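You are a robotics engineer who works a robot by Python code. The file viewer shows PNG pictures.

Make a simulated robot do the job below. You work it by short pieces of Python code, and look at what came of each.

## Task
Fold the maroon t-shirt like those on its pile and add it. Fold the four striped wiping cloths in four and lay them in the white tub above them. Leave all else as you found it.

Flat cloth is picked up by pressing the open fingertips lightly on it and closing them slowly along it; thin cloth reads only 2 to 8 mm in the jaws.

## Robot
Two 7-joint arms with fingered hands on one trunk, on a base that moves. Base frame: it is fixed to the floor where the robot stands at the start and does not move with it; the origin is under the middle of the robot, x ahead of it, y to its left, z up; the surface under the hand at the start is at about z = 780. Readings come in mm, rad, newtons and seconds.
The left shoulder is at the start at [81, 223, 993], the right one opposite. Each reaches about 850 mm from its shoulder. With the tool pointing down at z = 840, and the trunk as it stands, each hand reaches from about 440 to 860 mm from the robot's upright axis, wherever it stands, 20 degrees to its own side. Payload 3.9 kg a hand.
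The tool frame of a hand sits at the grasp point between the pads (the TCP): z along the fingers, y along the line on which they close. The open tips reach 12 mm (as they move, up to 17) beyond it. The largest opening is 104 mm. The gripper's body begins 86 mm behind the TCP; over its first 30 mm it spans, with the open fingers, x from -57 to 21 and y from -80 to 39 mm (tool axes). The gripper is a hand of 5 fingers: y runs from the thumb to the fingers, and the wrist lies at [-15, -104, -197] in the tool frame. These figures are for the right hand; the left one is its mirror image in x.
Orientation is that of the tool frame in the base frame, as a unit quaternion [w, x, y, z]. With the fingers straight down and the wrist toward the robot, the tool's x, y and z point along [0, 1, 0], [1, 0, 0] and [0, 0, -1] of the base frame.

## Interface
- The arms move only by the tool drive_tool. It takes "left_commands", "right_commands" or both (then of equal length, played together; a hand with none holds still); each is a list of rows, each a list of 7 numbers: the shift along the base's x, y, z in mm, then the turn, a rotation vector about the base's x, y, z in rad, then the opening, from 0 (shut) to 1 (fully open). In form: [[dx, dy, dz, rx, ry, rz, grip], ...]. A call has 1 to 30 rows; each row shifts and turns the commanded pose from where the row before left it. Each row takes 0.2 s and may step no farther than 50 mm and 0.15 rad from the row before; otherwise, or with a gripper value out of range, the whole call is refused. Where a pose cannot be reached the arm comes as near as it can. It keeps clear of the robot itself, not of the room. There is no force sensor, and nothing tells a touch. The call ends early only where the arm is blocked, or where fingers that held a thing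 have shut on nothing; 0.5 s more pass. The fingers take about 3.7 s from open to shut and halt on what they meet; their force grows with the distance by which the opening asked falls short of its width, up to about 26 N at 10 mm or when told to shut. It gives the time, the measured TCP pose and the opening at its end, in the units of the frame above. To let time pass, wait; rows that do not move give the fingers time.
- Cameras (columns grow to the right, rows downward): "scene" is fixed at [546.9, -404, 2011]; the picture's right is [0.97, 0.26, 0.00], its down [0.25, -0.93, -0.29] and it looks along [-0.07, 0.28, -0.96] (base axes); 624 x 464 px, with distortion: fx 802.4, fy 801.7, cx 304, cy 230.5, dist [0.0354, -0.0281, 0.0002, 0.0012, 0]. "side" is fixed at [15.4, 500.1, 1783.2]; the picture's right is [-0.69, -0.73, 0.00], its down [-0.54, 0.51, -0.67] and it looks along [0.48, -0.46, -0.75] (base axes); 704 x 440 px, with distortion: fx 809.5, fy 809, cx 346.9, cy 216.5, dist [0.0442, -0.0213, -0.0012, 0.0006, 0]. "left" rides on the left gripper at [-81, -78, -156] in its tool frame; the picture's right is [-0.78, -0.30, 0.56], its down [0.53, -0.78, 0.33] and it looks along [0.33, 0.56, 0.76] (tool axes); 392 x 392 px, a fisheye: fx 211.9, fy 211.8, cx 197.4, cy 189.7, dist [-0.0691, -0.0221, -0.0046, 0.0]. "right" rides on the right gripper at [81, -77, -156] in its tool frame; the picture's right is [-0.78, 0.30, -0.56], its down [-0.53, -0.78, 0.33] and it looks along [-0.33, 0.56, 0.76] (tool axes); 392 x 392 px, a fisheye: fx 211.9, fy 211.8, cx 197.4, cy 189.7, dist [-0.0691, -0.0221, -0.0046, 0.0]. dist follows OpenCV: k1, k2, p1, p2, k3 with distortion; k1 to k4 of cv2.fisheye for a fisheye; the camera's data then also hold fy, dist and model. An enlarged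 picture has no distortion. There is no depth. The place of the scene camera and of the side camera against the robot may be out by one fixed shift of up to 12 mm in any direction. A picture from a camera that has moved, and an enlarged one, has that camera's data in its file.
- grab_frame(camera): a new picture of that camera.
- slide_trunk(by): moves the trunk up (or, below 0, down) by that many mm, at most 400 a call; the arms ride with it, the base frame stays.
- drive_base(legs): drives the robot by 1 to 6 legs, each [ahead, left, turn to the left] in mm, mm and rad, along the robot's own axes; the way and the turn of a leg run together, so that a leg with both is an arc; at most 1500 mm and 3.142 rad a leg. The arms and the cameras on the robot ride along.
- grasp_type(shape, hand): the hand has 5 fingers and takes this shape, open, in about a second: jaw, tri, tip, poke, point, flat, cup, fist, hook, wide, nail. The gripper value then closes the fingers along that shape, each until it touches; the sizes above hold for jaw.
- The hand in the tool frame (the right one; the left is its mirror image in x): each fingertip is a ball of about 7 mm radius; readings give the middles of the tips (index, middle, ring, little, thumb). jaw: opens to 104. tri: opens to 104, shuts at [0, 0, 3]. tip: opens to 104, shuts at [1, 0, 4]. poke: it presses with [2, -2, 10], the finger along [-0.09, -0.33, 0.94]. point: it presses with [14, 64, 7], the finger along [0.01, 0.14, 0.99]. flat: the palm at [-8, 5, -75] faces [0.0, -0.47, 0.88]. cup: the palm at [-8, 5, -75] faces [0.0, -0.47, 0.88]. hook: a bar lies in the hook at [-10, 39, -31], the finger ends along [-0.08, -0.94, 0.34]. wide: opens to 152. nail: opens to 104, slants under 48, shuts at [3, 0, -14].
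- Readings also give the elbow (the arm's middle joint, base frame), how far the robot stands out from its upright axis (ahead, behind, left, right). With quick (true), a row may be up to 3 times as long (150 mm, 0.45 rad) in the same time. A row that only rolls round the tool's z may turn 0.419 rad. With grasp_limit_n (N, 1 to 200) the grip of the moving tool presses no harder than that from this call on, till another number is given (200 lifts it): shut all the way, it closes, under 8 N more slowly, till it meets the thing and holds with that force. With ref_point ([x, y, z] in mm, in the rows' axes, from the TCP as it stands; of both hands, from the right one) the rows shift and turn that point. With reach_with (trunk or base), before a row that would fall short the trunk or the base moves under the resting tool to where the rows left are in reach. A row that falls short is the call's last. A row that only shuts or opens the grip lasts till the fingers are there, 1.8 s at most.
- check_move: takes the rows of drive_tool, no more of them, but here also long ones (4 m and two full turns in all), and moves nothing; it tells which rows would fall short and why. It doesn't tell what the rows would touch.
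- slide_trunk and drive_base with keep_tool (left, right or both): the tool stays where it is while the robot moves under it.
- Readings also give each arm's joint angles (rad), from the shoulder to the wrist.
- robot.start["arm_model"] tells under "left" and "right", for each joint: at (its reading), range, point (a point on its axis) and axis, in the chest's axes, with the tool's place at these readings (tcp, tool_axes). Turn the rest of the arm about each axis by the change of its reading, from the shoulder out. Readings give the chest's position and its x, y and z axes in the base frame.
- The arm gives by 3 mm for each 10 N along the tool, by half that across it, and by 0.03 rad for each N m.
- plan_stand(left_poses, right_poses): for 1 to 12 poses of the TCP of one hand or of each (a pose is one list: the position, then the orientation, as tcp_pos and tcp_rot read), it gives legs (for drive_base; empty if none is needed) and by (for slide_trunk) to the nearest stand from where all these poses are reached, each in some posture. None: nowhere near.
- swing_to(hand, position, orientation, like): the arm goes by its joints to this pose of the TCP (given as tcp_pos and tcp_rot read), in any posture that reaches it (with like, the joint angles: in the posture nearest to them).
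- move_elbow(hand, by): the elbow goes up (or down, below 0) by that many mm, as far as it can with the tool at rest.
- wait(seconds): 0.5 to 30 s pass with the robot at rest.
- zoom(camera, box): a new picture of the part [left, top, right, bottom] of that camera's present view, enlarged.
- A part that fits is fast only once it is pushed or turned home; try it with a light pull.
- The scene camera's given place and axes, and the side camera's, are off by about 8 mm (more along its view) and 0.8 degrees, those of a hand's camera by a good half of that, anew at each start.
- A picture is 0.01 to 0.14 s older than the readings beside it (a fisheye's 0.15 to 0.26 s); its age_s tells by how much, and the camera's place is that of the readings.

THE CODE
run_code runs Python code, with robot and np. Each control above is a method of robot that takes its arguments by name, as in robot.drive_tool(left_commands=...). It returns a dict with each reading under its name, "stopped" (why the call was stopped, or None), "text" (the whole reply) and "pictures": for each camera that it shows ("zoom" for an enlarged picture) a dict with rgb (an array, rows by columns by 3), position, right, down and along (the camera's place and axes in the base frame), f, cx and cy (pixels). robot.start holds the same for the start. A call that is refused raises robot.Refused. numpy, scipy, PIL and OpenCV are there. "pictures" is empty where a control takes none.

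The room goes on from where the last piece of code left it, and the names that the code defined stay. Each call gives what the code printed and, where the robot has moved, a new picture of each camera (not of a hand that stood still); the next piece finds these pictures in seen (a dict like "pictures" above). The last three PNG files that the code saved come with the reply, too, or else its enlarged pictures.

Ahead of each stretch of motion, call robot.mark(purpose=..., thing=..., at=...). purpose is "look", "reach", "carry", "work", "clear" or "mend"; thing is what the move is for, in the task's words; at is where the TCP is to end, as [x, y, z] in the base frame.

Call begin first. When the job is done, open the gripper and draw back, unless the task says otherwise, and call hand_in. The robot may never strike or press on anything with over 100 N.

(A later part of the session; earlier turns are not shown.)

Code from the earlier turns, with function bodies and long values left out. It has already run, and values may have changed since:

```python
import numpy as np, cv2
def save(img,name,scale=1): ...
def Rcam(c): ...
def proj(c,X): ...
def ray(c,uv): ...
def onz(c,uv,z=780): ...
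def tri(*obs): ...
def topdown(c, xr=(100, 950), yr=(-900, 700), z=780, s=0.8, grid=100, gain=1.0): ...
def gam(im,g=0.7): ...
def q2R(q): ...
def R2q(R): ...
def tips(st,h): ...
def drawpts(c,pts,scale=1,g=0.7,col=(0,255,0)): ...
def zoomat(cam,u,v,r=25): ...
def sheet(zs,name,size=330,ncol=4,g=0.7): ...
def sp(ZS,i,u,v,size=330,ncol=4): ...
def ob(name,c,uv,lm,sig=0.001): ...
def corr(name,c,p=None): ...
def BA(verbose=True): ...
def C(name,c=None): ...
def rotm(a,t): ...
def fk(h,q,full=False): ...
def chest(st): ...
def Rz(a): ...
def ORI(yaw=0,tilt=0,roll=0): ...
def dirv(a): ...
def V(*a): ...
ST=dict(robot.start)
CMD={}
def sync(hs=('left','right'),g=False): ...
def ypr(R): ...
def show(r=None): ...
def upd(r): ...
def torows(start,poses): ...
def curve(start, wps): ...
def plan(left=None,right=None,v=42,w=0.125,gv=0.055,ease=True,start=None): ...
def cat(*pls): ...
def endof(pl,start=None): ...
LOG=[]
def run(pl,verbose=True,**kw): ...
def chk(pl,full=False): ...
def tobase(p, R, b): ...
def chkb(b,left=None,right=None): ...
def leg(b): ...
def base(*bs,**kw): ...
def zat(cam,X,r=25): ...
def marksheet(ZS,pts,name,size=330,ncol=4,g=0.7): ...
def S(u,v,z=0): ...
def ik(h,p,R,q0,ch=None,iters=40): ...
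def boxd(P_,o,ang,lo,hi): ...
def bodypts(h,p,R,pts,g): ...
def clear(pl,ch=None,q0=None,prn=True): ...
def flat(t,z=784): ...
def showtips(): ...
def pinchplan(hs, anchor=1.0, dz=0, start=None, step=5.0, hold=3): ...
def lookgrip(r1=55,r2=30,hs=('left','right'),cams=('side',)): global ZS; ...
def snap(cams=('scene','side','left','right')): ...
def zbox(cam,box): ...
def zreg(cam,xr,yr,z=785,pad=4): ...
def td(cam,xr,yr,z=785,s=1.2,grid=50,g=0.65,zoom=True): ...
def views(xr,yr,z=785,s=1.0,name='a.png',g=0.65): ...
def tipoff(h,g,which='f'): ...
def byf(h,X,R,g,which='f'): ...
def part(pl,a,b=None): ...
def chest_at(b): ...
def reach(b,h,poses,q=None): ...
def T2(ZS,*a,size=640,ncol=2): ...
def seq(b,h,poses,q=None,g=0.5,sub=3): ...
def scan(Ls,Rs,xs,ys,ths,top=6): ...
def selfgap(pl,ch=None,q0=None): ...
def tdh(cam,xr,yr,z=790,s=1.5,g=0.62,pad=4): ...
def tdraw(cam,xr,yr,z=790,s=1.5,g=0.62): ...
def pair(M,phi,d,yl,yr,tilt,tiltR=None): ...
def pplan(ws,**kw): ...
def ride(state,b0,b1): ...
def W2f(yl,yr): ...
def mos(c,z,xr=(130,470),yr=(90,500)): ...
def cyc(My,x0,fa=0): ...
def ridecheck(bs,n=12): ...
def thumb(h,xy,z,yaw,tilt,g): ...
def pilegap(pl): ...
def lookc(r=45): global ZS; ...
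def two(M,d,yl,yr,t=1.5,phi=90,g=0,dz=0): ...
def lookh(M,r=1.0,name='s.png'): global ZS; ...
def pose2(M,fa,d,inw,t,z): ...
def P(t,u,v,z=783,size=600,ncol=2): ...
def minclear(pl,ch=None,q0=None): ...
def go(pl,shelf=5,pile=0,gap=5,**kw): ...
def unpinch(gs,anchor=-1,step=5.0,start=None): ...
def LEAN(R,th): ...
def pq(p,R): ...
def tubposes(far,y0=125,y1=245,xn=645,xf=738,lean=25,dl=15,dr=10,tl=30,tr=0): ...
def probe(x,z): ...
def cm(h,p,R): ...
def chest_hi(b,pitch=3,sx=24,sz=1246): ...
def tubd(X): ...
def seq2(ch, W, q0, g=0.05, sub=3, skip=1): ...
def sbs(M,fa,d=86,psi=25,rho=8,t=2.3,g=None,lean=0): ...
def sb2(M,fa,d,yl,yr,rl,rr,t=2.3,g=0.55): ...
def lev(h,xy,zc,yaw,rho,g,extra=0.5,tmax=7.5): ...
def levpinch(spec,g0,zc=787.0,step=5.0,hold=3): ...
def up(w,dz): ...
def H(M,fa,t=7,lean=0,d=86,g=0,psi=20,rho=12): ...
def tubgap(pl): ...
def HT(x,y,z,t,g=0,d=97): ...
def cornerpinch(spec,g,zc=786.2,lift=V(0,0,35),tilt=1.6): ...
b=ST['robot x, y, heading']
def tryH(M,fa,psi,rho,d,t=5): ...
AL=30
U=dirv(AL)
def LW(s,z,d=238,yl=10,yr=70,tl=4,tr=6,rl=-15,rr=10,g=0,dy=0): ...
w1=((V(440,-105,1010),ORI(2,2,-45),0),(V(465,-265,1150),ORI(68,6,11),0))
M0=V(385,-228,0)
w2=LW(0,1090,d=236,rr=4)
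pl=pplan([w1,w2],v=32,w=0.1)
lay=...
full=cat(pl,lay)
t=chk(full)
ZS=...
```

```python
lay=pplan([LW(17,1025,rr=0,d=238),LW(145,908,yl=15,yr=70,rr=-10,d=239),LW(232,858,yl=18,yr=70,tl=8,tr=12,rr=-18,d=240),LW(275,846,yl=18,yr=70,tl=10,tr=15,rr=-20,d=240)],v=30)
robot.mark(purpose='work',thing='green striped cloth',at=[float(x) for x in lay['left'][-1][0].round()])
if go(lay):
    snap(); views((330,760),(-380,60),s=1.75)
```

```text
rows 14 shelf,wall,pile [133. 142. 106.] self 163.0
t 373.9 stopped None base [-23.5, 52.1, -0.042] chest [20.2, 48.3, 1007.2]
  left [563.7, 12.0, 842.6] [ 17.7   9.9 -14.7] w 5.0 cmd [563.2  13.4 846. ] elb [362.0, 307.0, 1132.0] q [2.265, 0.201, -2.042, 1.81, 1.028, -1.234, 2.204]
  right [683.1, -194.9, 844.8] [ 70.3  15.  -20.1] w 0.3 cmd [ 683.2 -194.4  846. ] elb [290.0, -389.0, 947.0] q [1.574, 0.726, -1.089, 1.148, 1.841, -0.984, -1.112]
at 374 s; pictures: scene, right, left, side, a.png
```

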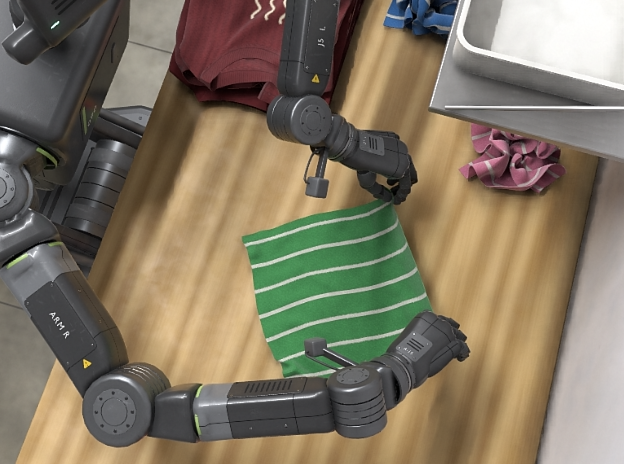

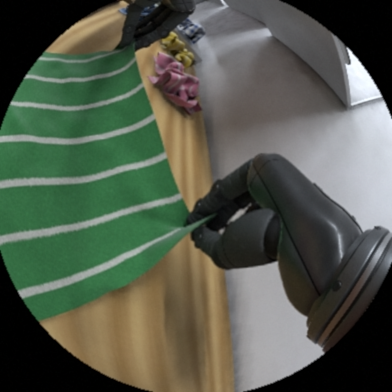

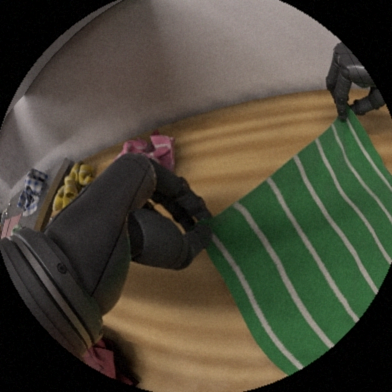

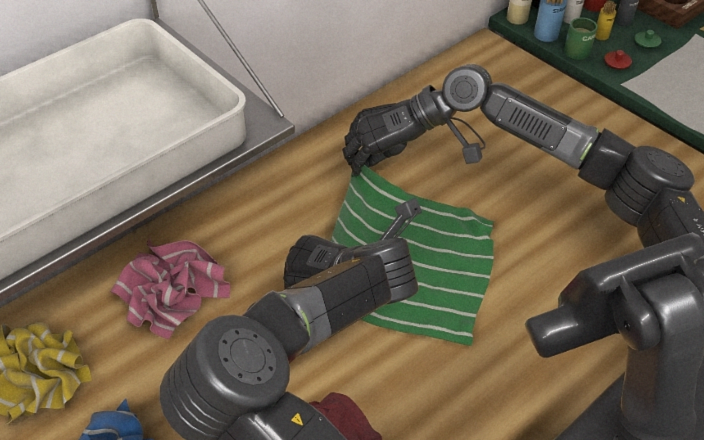

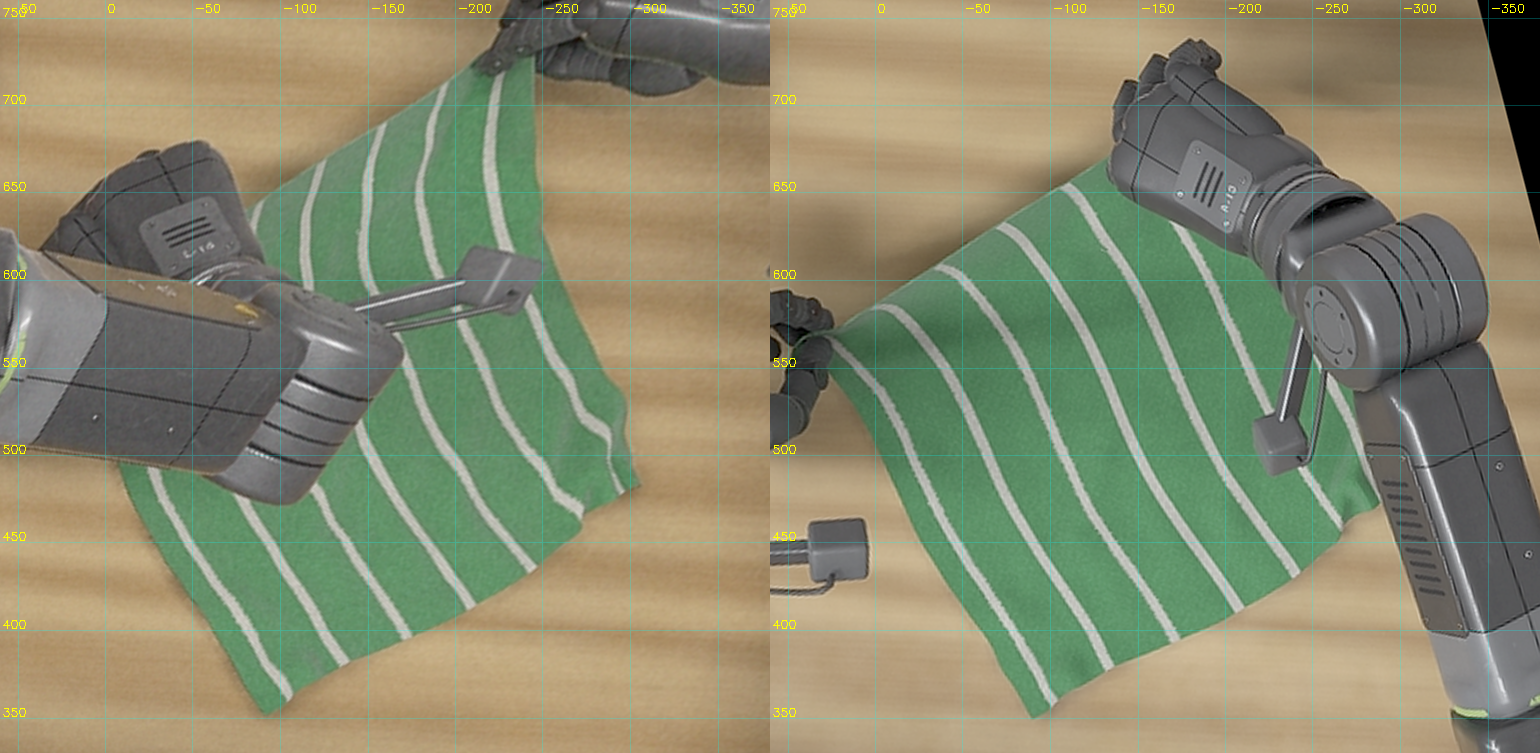

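```python
fo=pplan([LW(228,872,yl=20,yr=74,tl=11,tr=13,rr=-20,d=240,dy=2),LW(171,880,yl=22,yr=78,tl=13,tr=10,rr=-20,d=240,dy=4),LW(112,860,yl=24,yr=82,tl=16,tr=7,rr=-20,d=240,dy=7),LW(68,824,yl=25,yr=84,tl=19,tr=5,rr=-20,d=240,dy=8),LW(50,808,yl=25,yr=84,tl=20,tr=5,rr=-20,d=240,dy=8)],v=22)
robot.mark(purpose='work',thing='green striped cloth',at=[float(x) for x in fo['left'][-1][0].round()])
if go(fo):
    snap(); views((300,660),(-360,20),s=2.0)
    ZS=[zat(h,V(*ST[h+'_tcp_pos'][:2],790),62) for h in('left','right')]; sheet(ZS,'s.png',size=700,ncol=2,g=0.6)
```

```text
rows 13 shelf,wall,pile [137. 149. 104.] self 96.0
t 377.2 stopped None base [-23.5, 52.1, -0.042] chest [18.6, 46.9, 1007.5]
  left [365.1, -93.6, 805.5] [ 24.9  20.1 -14.7] w 4.7 cmd [364.3 -92.1 808. ] elb [355.0, 129.0, 1056.0] q [2.019, -0.351, -1.829, 1.916, 1.011, -2.016, 2.721]
  right [484.5, -300.5, 806.3] [ 84.2   5.2 -19.9] w 0.3 cmd [ 484.3 -300.   808. ] elb [126.0, -491.0, 964.0] q [1.351, 1.323, -1.047, 1.724, 2.058, -1.091, -1.365]
at 377 s; pictures: scene, right, left, side, a.png, s.png
```

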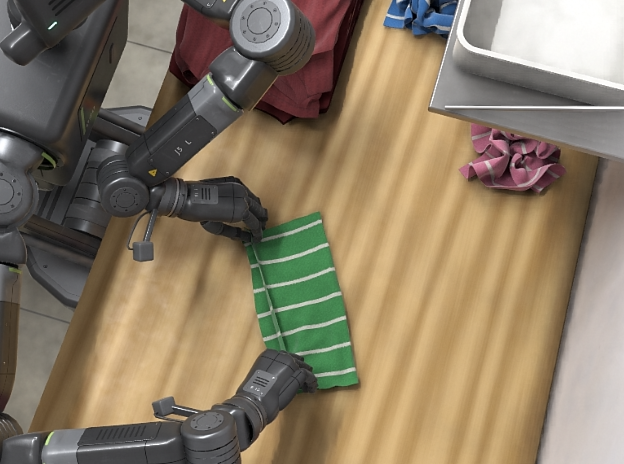

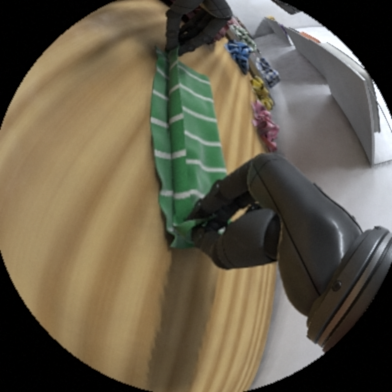

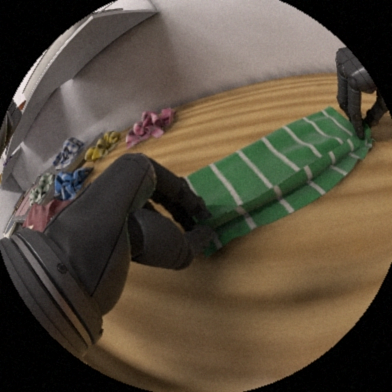

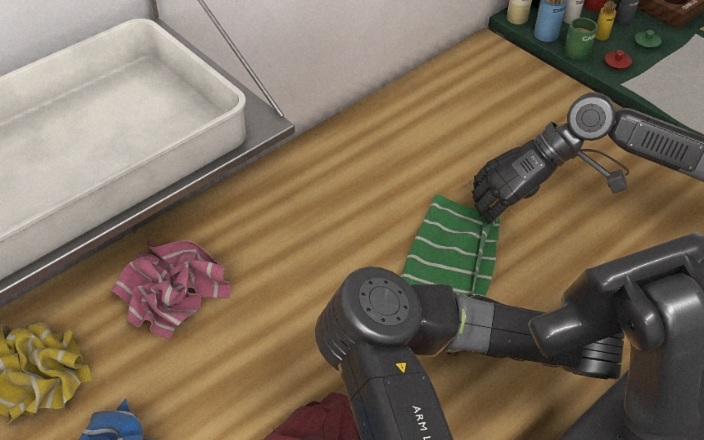

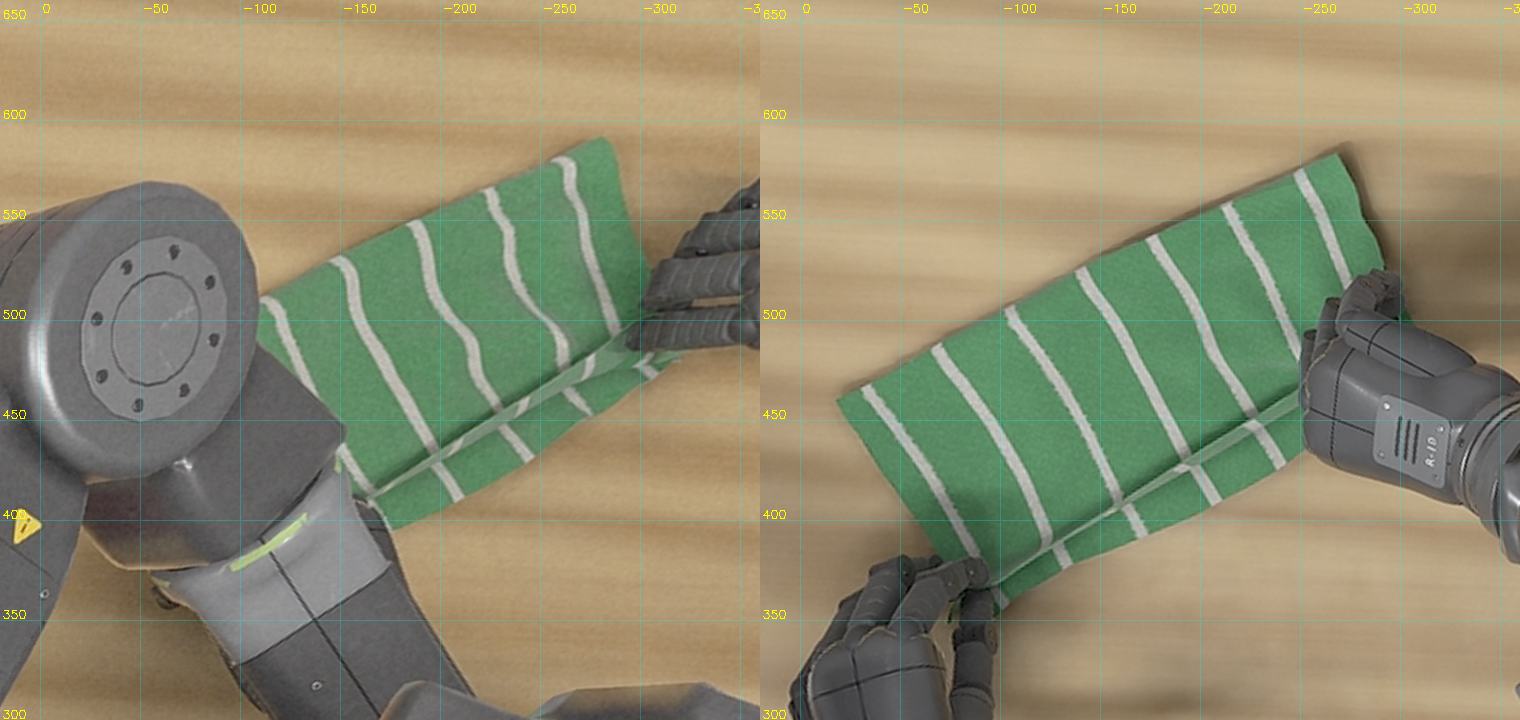

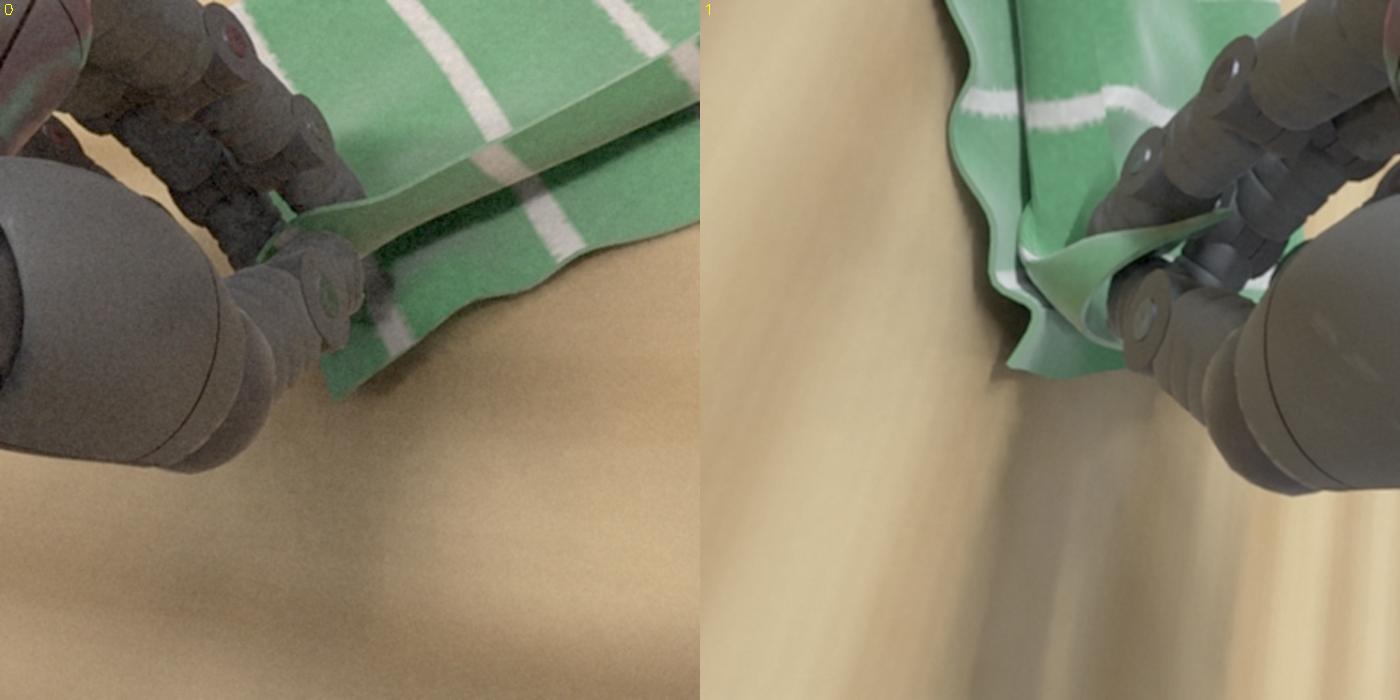

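```python
for M in [(465,-173),(480,-165)]:
    for psi,rho,d in [(20,12,86),(8,16,82),(8,20,82),(2,22,80)]:
        print(M,psi,rho,tryH(M,-61,psi,rho,d))
L,R_=sbs(V(465,-173,791),-61,d=82,psi=8,rho=17,t=5)
Lp,Rp=sbs(V(465,-173,860),-61,d=110,psi=8,rho=17,t=5)
pl=plan(left=[(V(360,-95,850),ORI(10,15,-15),0.3),Lp+(0.6,),L+(0.6,)],right=[(V(478,-305,850),ORI(65,5,-12),0.3),Rp+(0.6,),R_+(0.6,)])
print(len(pl['left']),chk(pl)[:500],selfgap(pl).round())
```

```text
(465, -173) 20 12 ((0.4, 2, 0), (0.08, 4, 0), np.float64(18.0))
(465, -173) 8 16 ((0.45, 2, 0), (0.0, 6, 0), np.float64(-5.0))
(465, -173) 8 20 ((0.44, 2, 0), (0.01, 6, 0), np.float64(20.0))
(465, -173) 2 22 ((0.47, 2, 0), (0.0, 6, 0), np.float64(11.0))
(480, -165) 20 12 ((0.39, 2, 0), (0.09, 6, 0), np.float64(18.0))
(480, -165) 8 16 ((0.45, 2, 0), (0.0, 6, 0), np.float64(-5.0))
(480, -165) 8 20 ((0.44, 2, 0), (0.01, 6, 0), np.float64(20.0))
(480, -165) 2 22 ((0.47, 2, 0), (0.0, 6, 0), np.float64(11.0))
25 right hand would fall short: row 20 (row 20: joint 4 at its end (1 is at the shoulder); short by 6.0 mm and 0.07 rad; another posture of the arm reaches the last pose; with reach_with the robot looks for a place from which the rows are in reach)
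left fingertips at the last pose, as now bent (base frame): [[499.0, -166.0, 788.0], [513.0, -159.0, 784.0], [529.0, -149.0, 781.0], [545.0, -144.0, 789.0], [500.0, -152.0, 789.0]]
right fingertips at the last pose, as now bent (base frame): [[442.0, -19 [100. 107. 114. 123. 131. 139. 146. 148. 137. 124. 109.  94.  79.  65.  53.  44.  38.  34.  33.  33.  33.  32.  28.  12.   2.]
at 377 s; pictures: scene, side
```

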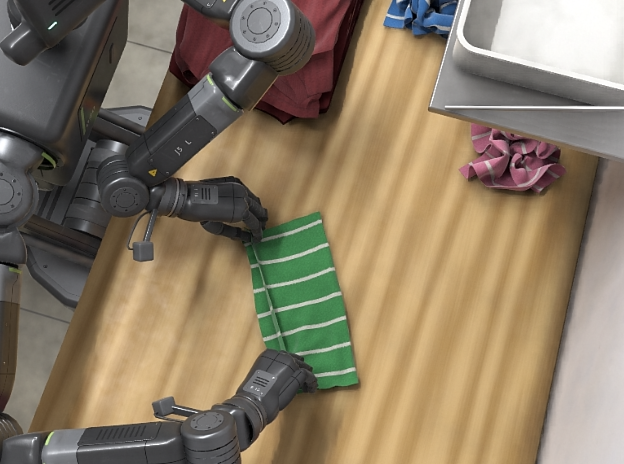

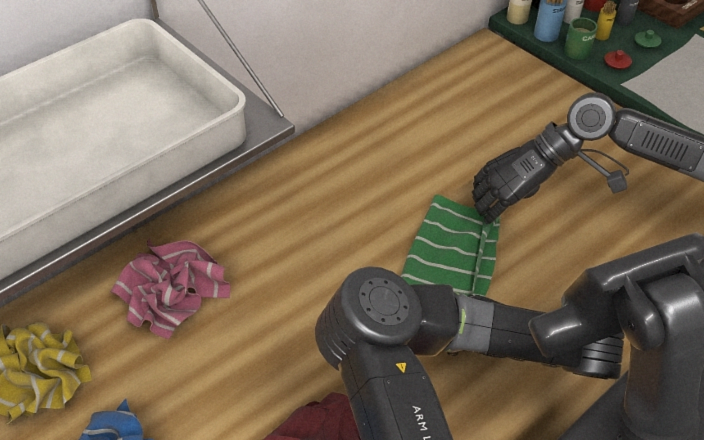

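```python
def release(gs,drift,step=5.0,start=None,anchor=-1):
    start=CMD if start is None else start
    n=int(np.ceil(max(gs.values())*104/step)); out={}
    for h in gs:
        p,R,g=start[h]; y=R[:,1].copy(); y[2]=0; d=drift[h] if isinstance(drift,dict) else drift
        out[h]=[(p+anchor*y*(gs[h]*104-4)/2*(i/n)+d*max(0,(i-2)/(n-2)),R,0.04+(gs[h]-0.04)*i/n) for i in range(1,n+1)]
    return out
p1=release({'left':0.28,'right':0.28},{'left':-U*10+V(0,0,-1),'right':-U*10+V(0,0,2)})
e=endof(p1)
Lp,Rp=sbs(V(470,-172,842),-61,d=92,psi=10,rho=18,t=4)
wa=((e['left'][0]-U*12+V(0,0,22),ORI(20,18,-15),0.34),(e['right'][0]-U*10-dirv(120)*6+V(0,0,24),ORI(78,5,-16),0.34))
wb=((V(420,-85,868),ORI(-20,10,-17),0.5),(V(470,-280,868),ORI(15,5,2),0.5))
p2=pplan([wa,wb,(Lp+(0.62,),Rp+(0.62,))],start=e,v=35,w=0.14)
L,R_=sbs(V(470,-172,791),-61,d=80,psi=10,rho=18,t=3.5)
p3=pplan([(L+(0.62,),R_+(0.62,)),H((485,-160,868),-52,psi=10,rho=18,d=88),H((470,-125,940),-38,psi=10,rho=18,d=88),H((450,-60,1000),-20,psi=10,rho=18,d=88)],start=endof(p2))
full=cat(p1,p2,p3); print(len(p1['left']),len(p2['left']),chk(full)[:300],selfgap(full).round())
print(seq(b,'right',[(p,R_) for p,R_,_ in full['right']],sub=1))
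```

```text
6 19 left hand would fall short: row 3, 4, 5 (row 3: the arm would meet the robot's body; short by 4.0 mm and 0.0 rad; another posture of the arm reaches the last pose; with reach_with the robot looks for a place from which the rows are in reach)
left fingertips at the last pose, as now bent (base frame) [ 96.  95.  92.  89.  86.  85.  83.  93. 112. 129. 146. 151. 142. 133. 124. 116. 106.  94.  80.  65.  50.  36.  25.  22.  24.  18.  11.   9.   8.   8.   9.
  10.  11.  13.  15.  17.  19.  21.  23.  23.  23.  23.  23.  23.]
(0.01, 6, 0, 184, array([ 1.75871647,  0.76641914, -0.80783071,  2.26073084,  1.2045571 , -1.84374573,  1.47602605]))
at 377 s; pictures: scene, side
```

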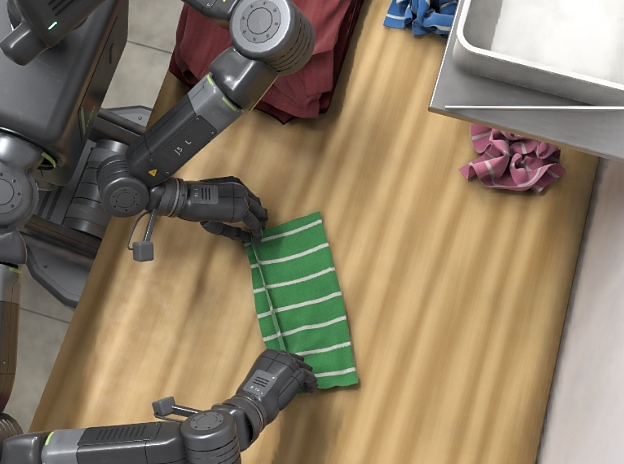

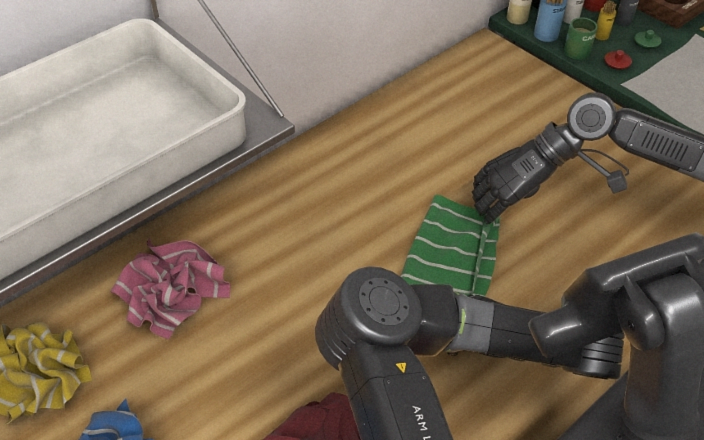

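```python
p1=release({'left':0.28,'right':0.28},{'left':-U*10+V(0,0,-1),'right':-U*10+V(0,0,2)})
n=len(p1['left']); p1['left']=[(p,ORI(25-6*(i+1)/n,20-11*(i+1)/n,-15),g) for i,(p,R,g) in enumerate(p1['left'])]
e=endof(p1)
wa=((e['left'][0]-U*10+V(0,0,22),ORI(10,6,-15),0.34),(e['right'][0]-U*10-dirv(120)*6+V(0,0,24),ORI(78,5,-16),0.34))
wb=((V(420,-85,868),ORI(-25,5,-17),0.5),(V(480,-280,868),ORI(15,5,2),0.5))
p2=pplan([wa,wb,(Lp+(0.62,),Rp+(0.62,))],start=e,v=35,w=0.14)
p3=pplan([(L+(0.62,),R_+(0.62,)),H((485,-160,868),-52,psi=10,rho=18,d=88),H((470,-125,940),-38,psi=10,rho=18,d=88),H((450,-60,1000),-20,psi=10,rho=18,d=88)],start=endof(p2))
full=cat(p1,p2,p3); t=chk(full); print(t[:300])
if t.startswith('every'):
    robot.mark(purpose='clear',thing='green striped cloth',at=[float(x) for x in wb[0][0]])
    pa=cat(p1,part(p2,0,9))
    if go(pa):
        snap(); views((300,660),(-360,20),s=2.0)
```

```text
every row is in reach
left fingertips at the last pose, as now bent (base frame): [[471.0, -32.0, 997.0], [478.0, -17.0, 993.0], [484.0, 1.0, 990.0], [494.0, 15.0, 997.0], [463.0, -19.0, 998.0]]
right fingertips at the last pose, as now bent (base frame): [[447.0, -97.0, 997.0], [438.0, -112.0, 994.
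rows 15 shelf,wall,pile [169. 322.  48.] self 101.0
t 381.3 stopped None base [-23.5, 52.1, -0.042] chest [19.2, 47.8, 1006.9]
  left [410.6, -87.3, 865.3] [-20.9   5.1 -16.4] w 49.0 cmd [409.4 -85.8 867.4] elb [387.0, 319.0, 1042.0] q [1.95, 0.246, -1.546, 2.061, 0.97, -1.281, 1.695]
  right [480.1, -287.2, 865.9] [22.2  6.1  0.1] w 48.7 cmd [ 479.6 -287.1  867.5] elb [113.0, -496.0, 986.0] q [1.541, 1.381, -1.08, 2.025, 1.457, -1.056, 0.237]
at 381 s; pictures: scene, right, left, side, a.png
```

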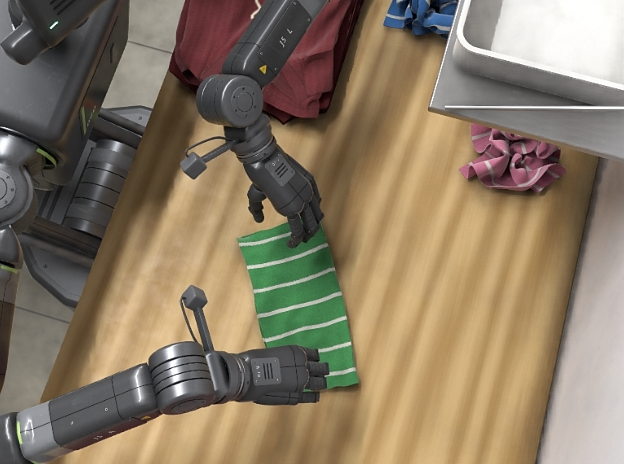

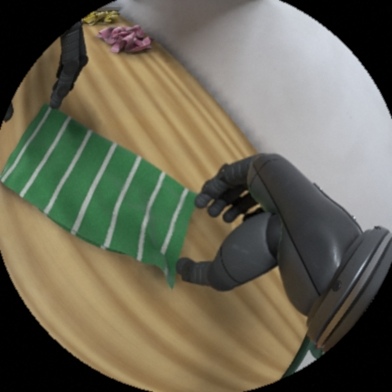

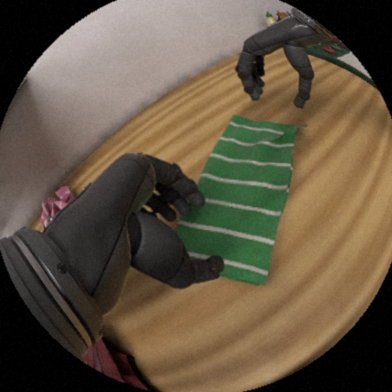

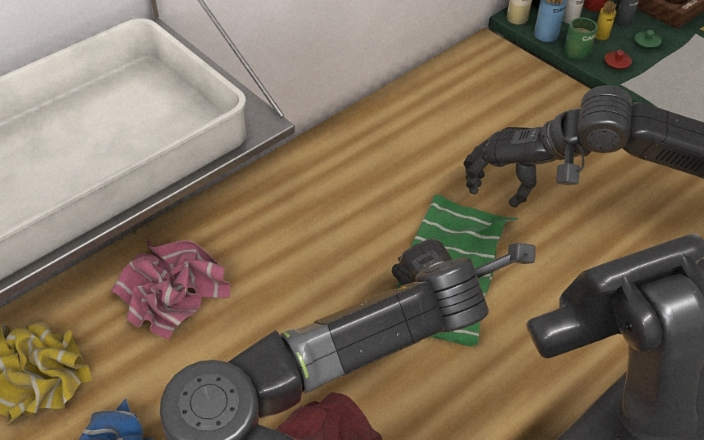

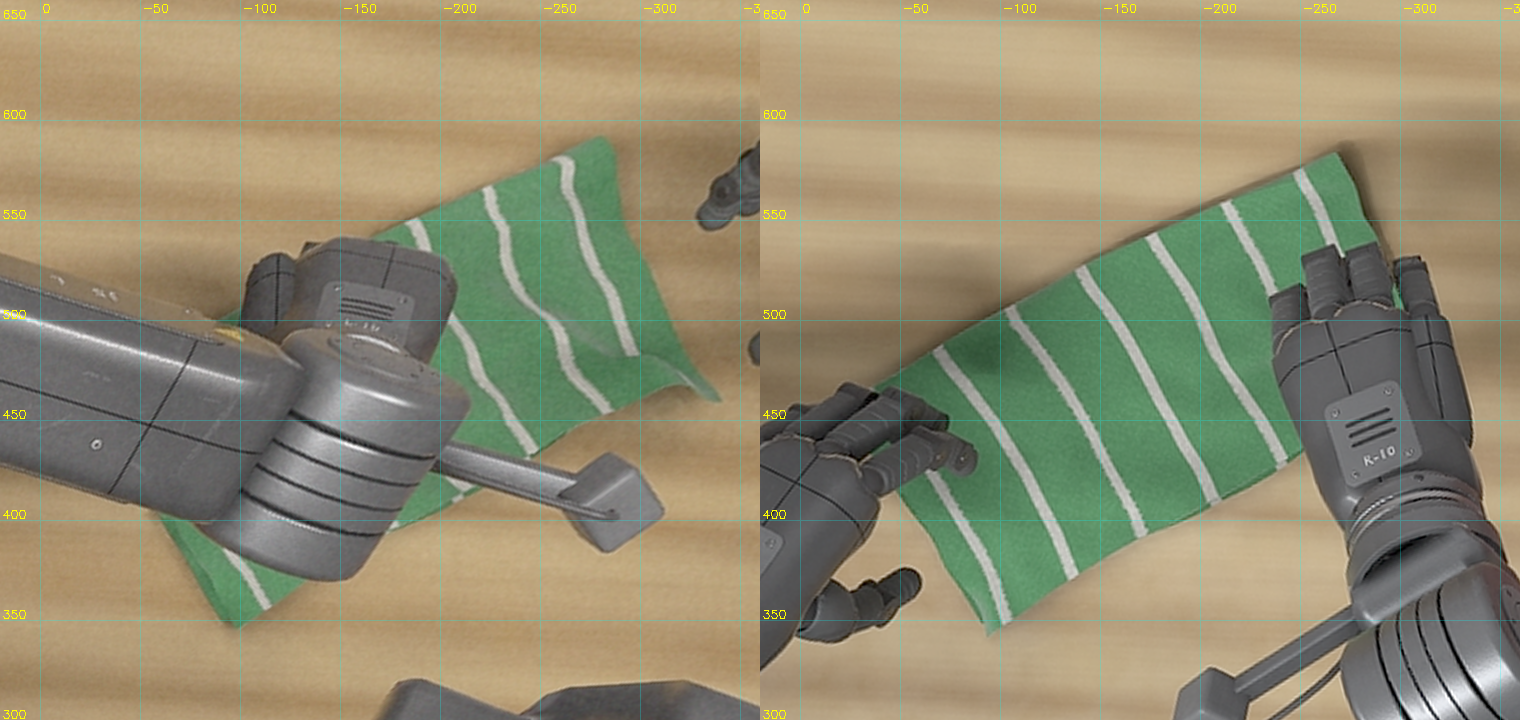

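```python
def sbspec(M,fa,d,pl_=18,pr=10,rho=15):
    M=np.asarray(M,float)[:2]; l=dirv(fa+90)[:2]
    return {'left':(M+l*d/2,fa-pl_,rho),'right':(M-l*d/2,fa+pr,rho)}
def pinch2(M,fa,d0=84,d1=90,g0=0.62,zc=787.0,step=5.0,hold=3,**k):
    n=int(np.ceil(g0*104/step)); out={'left':[],'right':[]}
    for i in range(1,n+1):
        s=sbspec(M,fa,d0+(d1-d0)*i/n,**k)
        for h in out: out[h].append(lev(h,s[h][0],zc,s[h][1],s[h][2],g0*(1-i/n)))
    for h in out: out[h]+=[out[h][-1]]*hold
    return out
def H2(M,fa,t=7,d=90,g=0,pl_=18,pr=10,rho=15):
    s=sbspec(M,fa,d,pl_,pr,rho)
    return (V(*s['left'][0],M[2]),ORI(s['left'][1],t,-rho),g),(V(*s['right'][0],M[2]),ORI(s['right'][1],t,rho),g)
Mg=V(465,-164,0); fa=-61
s=sbspec(Mg,fa,84); w0={h:lev(h,s[h][0],787,s[h][1],s[h][2],0.62) for h in s}
pa=plan(left=[(w0['left'][0]+dirv(fa+90)*6+V(0,0,40),w0['left'][1],0.62),up(w0['left'],10),w0['left']],right=[(w0['right'][0]-dirv(fa+90)*4+V(0,0,40),w0['right'][1],0.62),up(w0['right'],10),w0['right']],v=[35,16,6],w=0.14)
pb=pinch2(Mg,fa)
pc=pplan([H2((468,-163,832),fa+1)],start=endof(pb),v=14,ease=False)
full=cat(pa,pb,pc); t=chk(full); print(t[:200],selfgap(full).round())
robot.mark(purpose='work',thing='green striped cloth',at=[465,-164,791])
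if go(full):
    snap(); lookc(r=75)
```

```text
every row is in reach
left fingertips at the last pose, as now bent (base frame): [[508.0, -174.0, 832.0], [525.0, -171.0, 827.0], [542.0, -169.0, 827.0], [558.0, -165.0, 835.0], [501.0, -110.0, 823.0 [111.  81.  57.  40.  30.  25.  23.  22.  21.  19.  13.   9.   9.   9.  10.  11.  12.  13.  14.  15.  16.  17.  19.  20.  21.  21.  22.  22.  22.  22.  22.
  21.  21.]
rows 33 shelf,wall,pile [ 52. 257.  33.] self 9.0
t 389.5 stopped None base [-23.5, 52.2, -0.042] chest [18.9, 48.3, 1008.6]
  left [507.2, -142.3, 830.5] [-78.1   7.1 -14.6] w 12.1 cmd [ 507.  -140.5  832. ] elb [391.0, 257.0, 970.0] q [1.707, 0.056, -1.374, 1.148, 1.843, -1.016, -0.284]
  right [429.2, -185.2, 830.3] [-49.9   7.2  14.6] w 11.2 cmd [ 429.  -185.5  832. ] elb [255.0, -428.0, 1012.0] q [1.871, 0.902, -1.614, 2.443, 0.864, -1.92, 2.318]
at 391 s; pictures: scene, right, left, side, s.png
```

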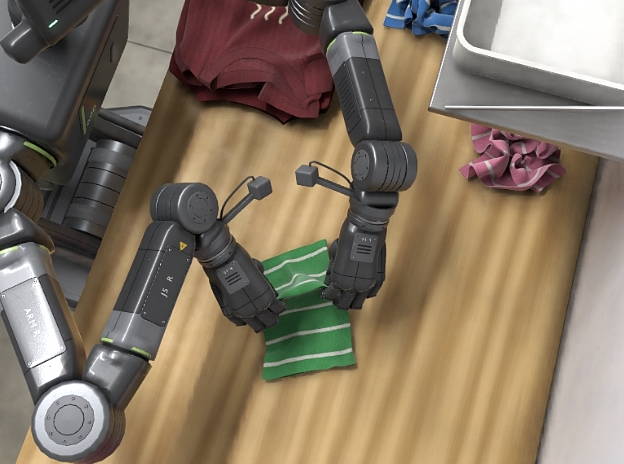

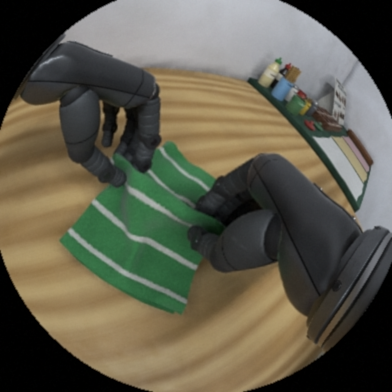

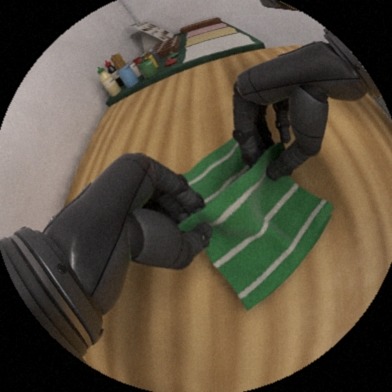

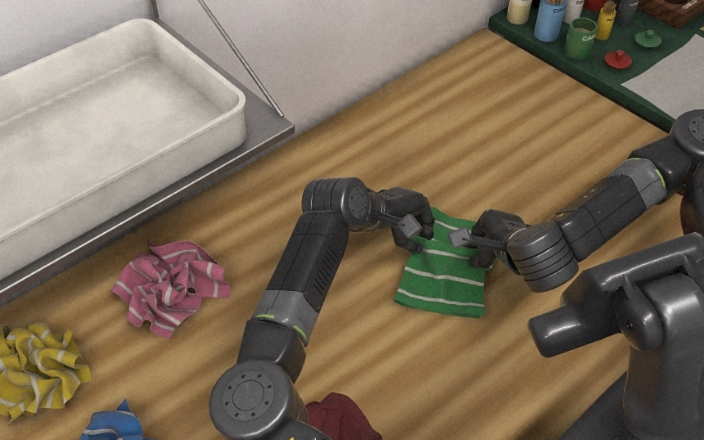

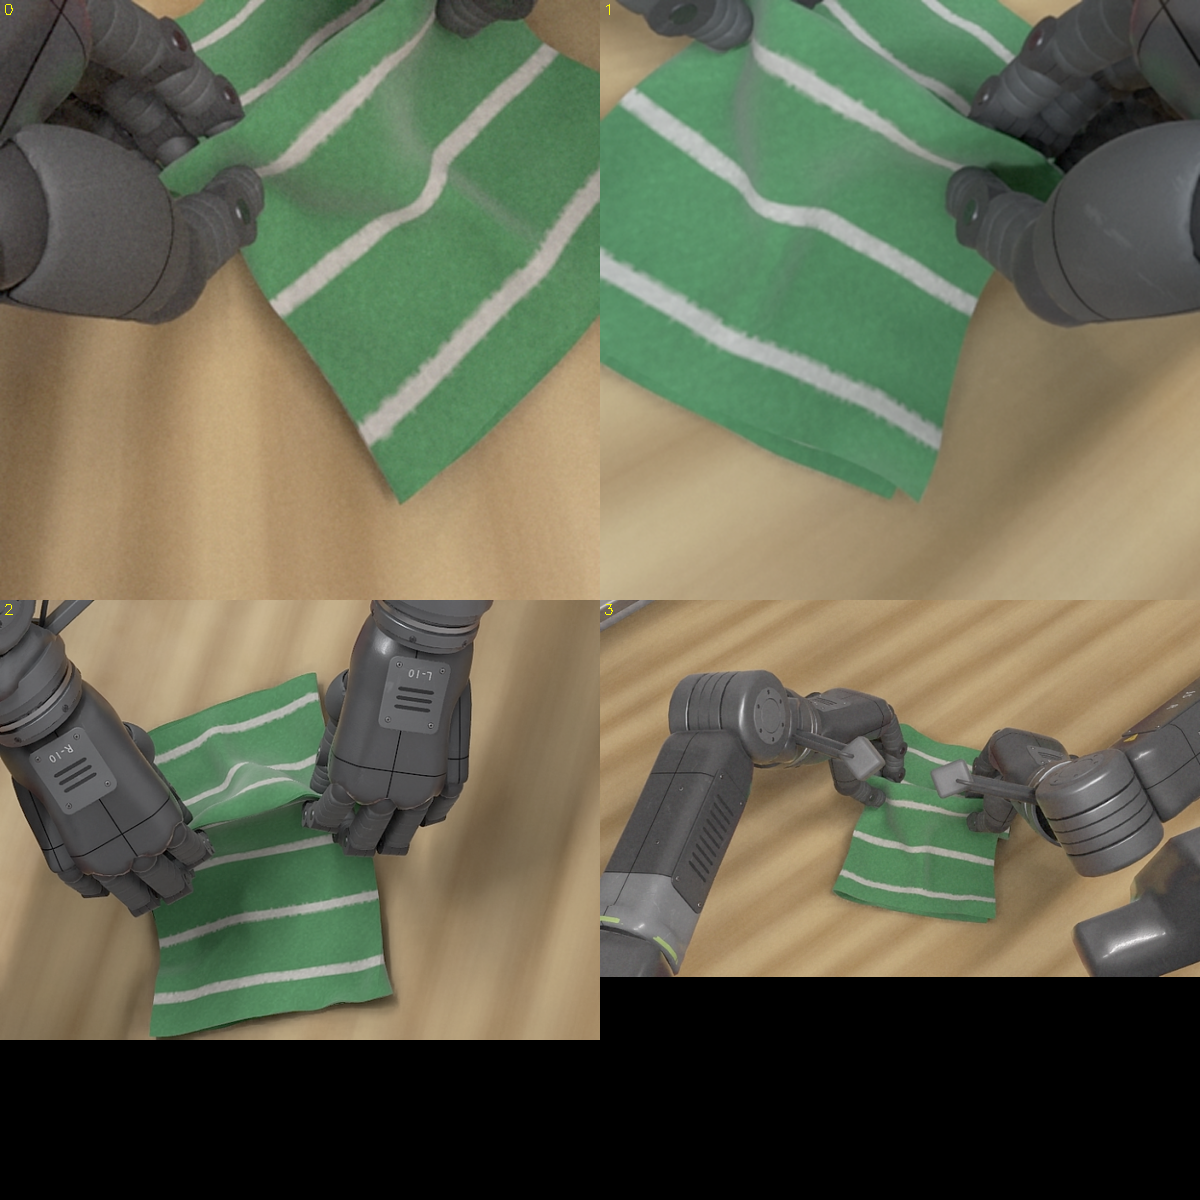

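```python
pl=pplan([H2((476,-155,880),-55),H2((468,-125,950),-41),H2((450,-60,1005),-20),H2((440,25,1040),-2)],v=28,w=0.09)
robot.mark(purpose='carry',thing='green striped cloth',at=[440,25,1040])
if go(pl):
    snap(); lookh(V(440,25,980),r=0.8)
```

```text
rows 14 shelf,wall,pile [  5. 262.  64.] self 20.0
t 394.7 stopped None base [-23.5, 52.1, -0.042] chest [19.5, 49.6, 1007.0]
  left [443.3, 68.9, 1038.3] [-20.2   7.  -14.7] w 10.5 cmd [ 441.6   70.  1040. ] elb [299.0, 461.0, 1128.0] q [2.32, 0.71, -1.401, 2.035, 1.559, -1.269, 1.21]
  right [439.4, -20.0, 1038.3] [ 8.2  7.4 14.6] w 9.6 cmd [ 438.4  -20.  1040. ] elb [282.0, -381.0, 1100.0] q [2.183, 0.698, -1.216, 2.079, 1.445, -1.477, 1.33]
at 395 s; pictures: scene, right, left, side, s.png
```

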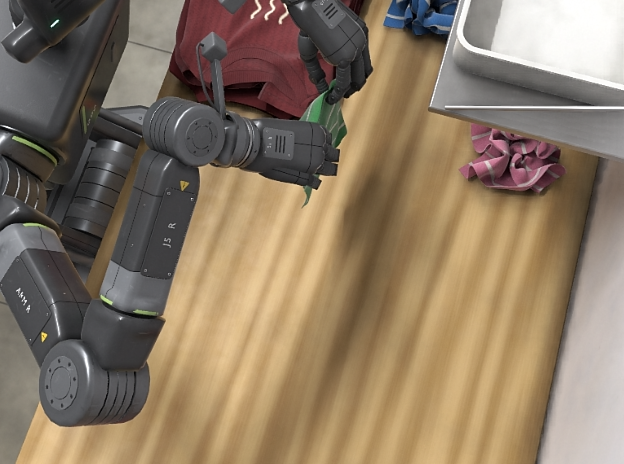

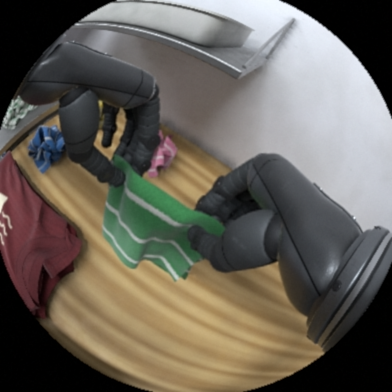

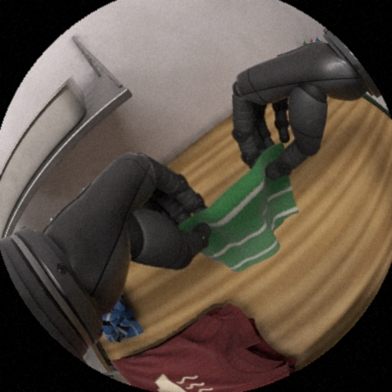

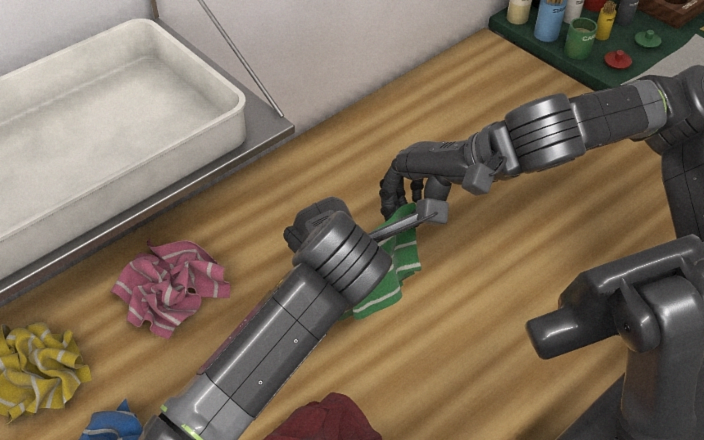

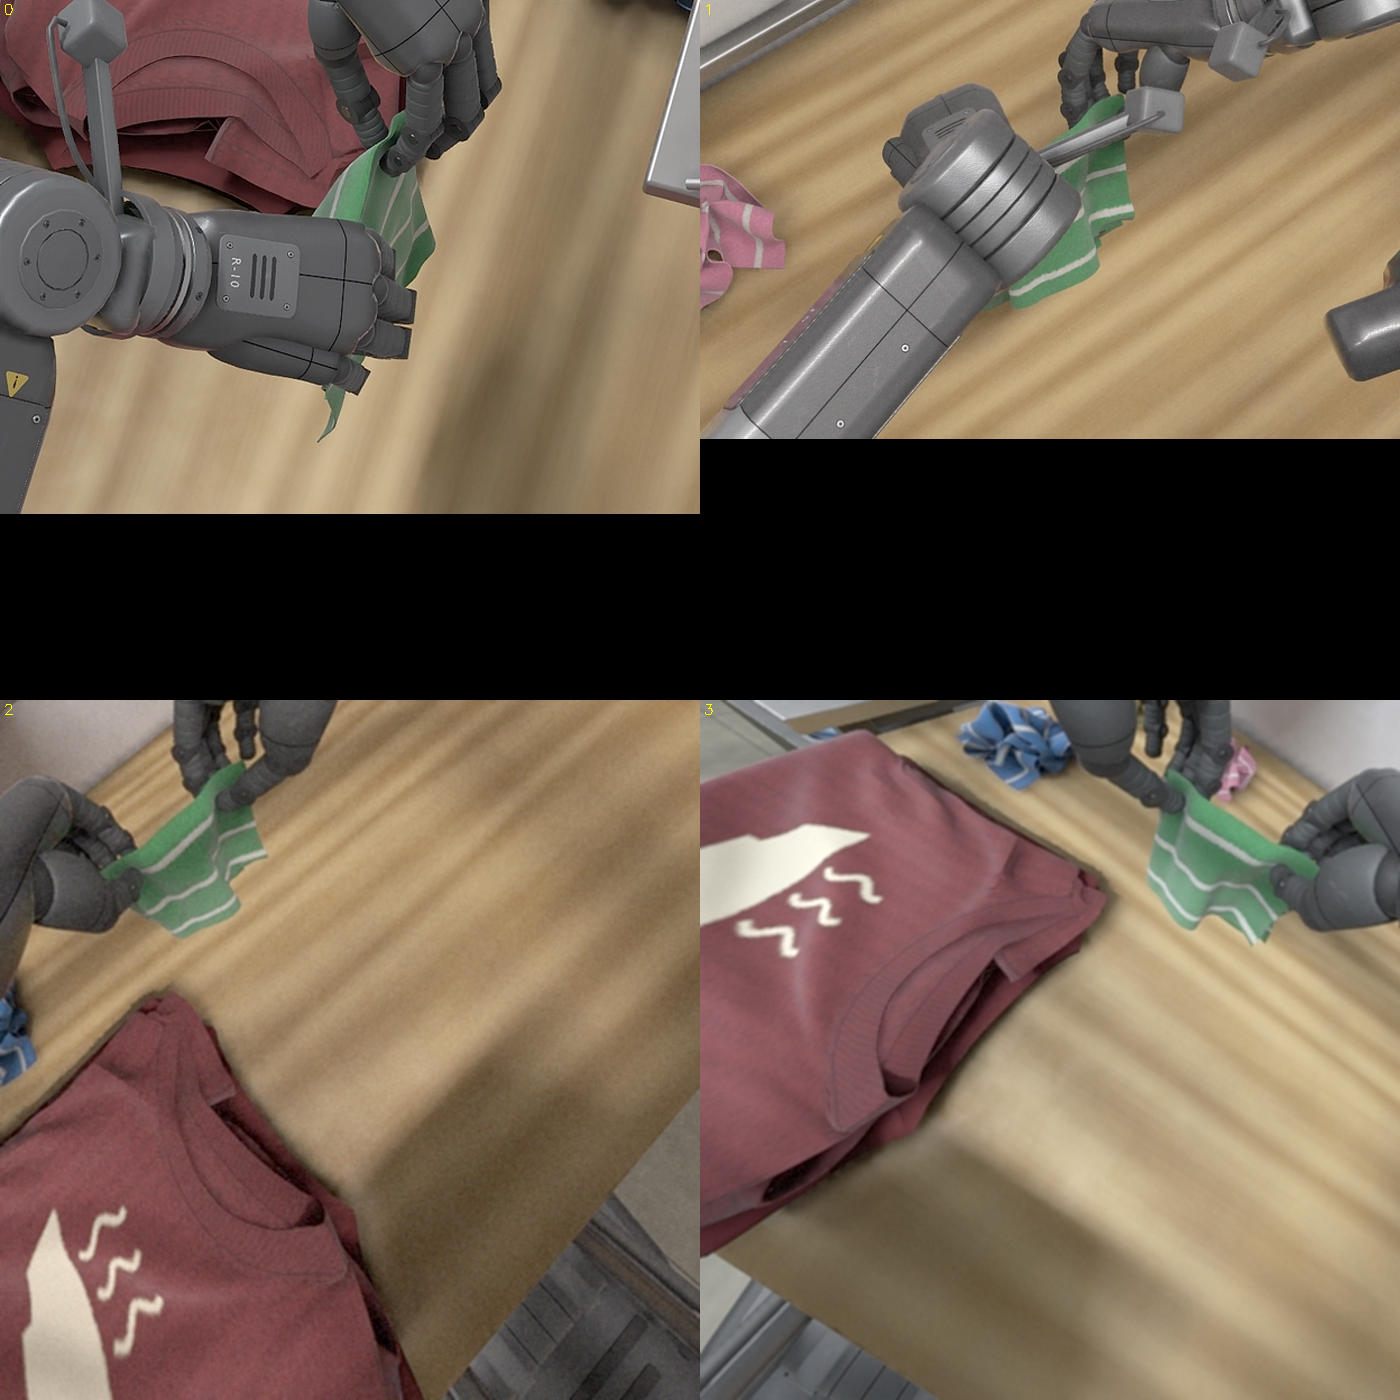

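```python
robot.mark(purpose='carry',thing='green striped cloth',at=[533,205,1290])
r=upd(robot.slide_trunk(by=250)); LOG.append(r); sync(); show()
if not r['stopped']:
    ridecheck([(68,188,-0.02)])
```

```text
t 399.1 stopped None base [-23.5, 52.1, -0.042] chest [-49.8, 52.4, 1267.6]
  left [443.9, 69.2, 1287.2] [-20.2   7.  -14.7] w 10.5 cmd [ 443.9   69.2 1287.2] elb [286.0, 424.0, 1301.0] q [1.651, 0.567, -1.023, 1.855, 1.295, -1.489, 1.007]
  right [439.5, -19.9, 1287.6] [ 8.3  7.  14.7] w 9.6 cmd [ 439.5  -19.9 1287.6] elb [259.0, -342.0, 1287.0] q [1.597, 0.555, -0.939, 1.902, 1.199, -1.62, 1.105]
shelf clearance [78. 79.] {'left': (array([ 535.,  215., 1287.]), array([-18.9,   7. , -14.7])), 'right': (array([ 532.,  126., 1288.]), array([ 9.5,  7. , 14.7]))}
at 399 s; pictures: scene, right, left, side
```

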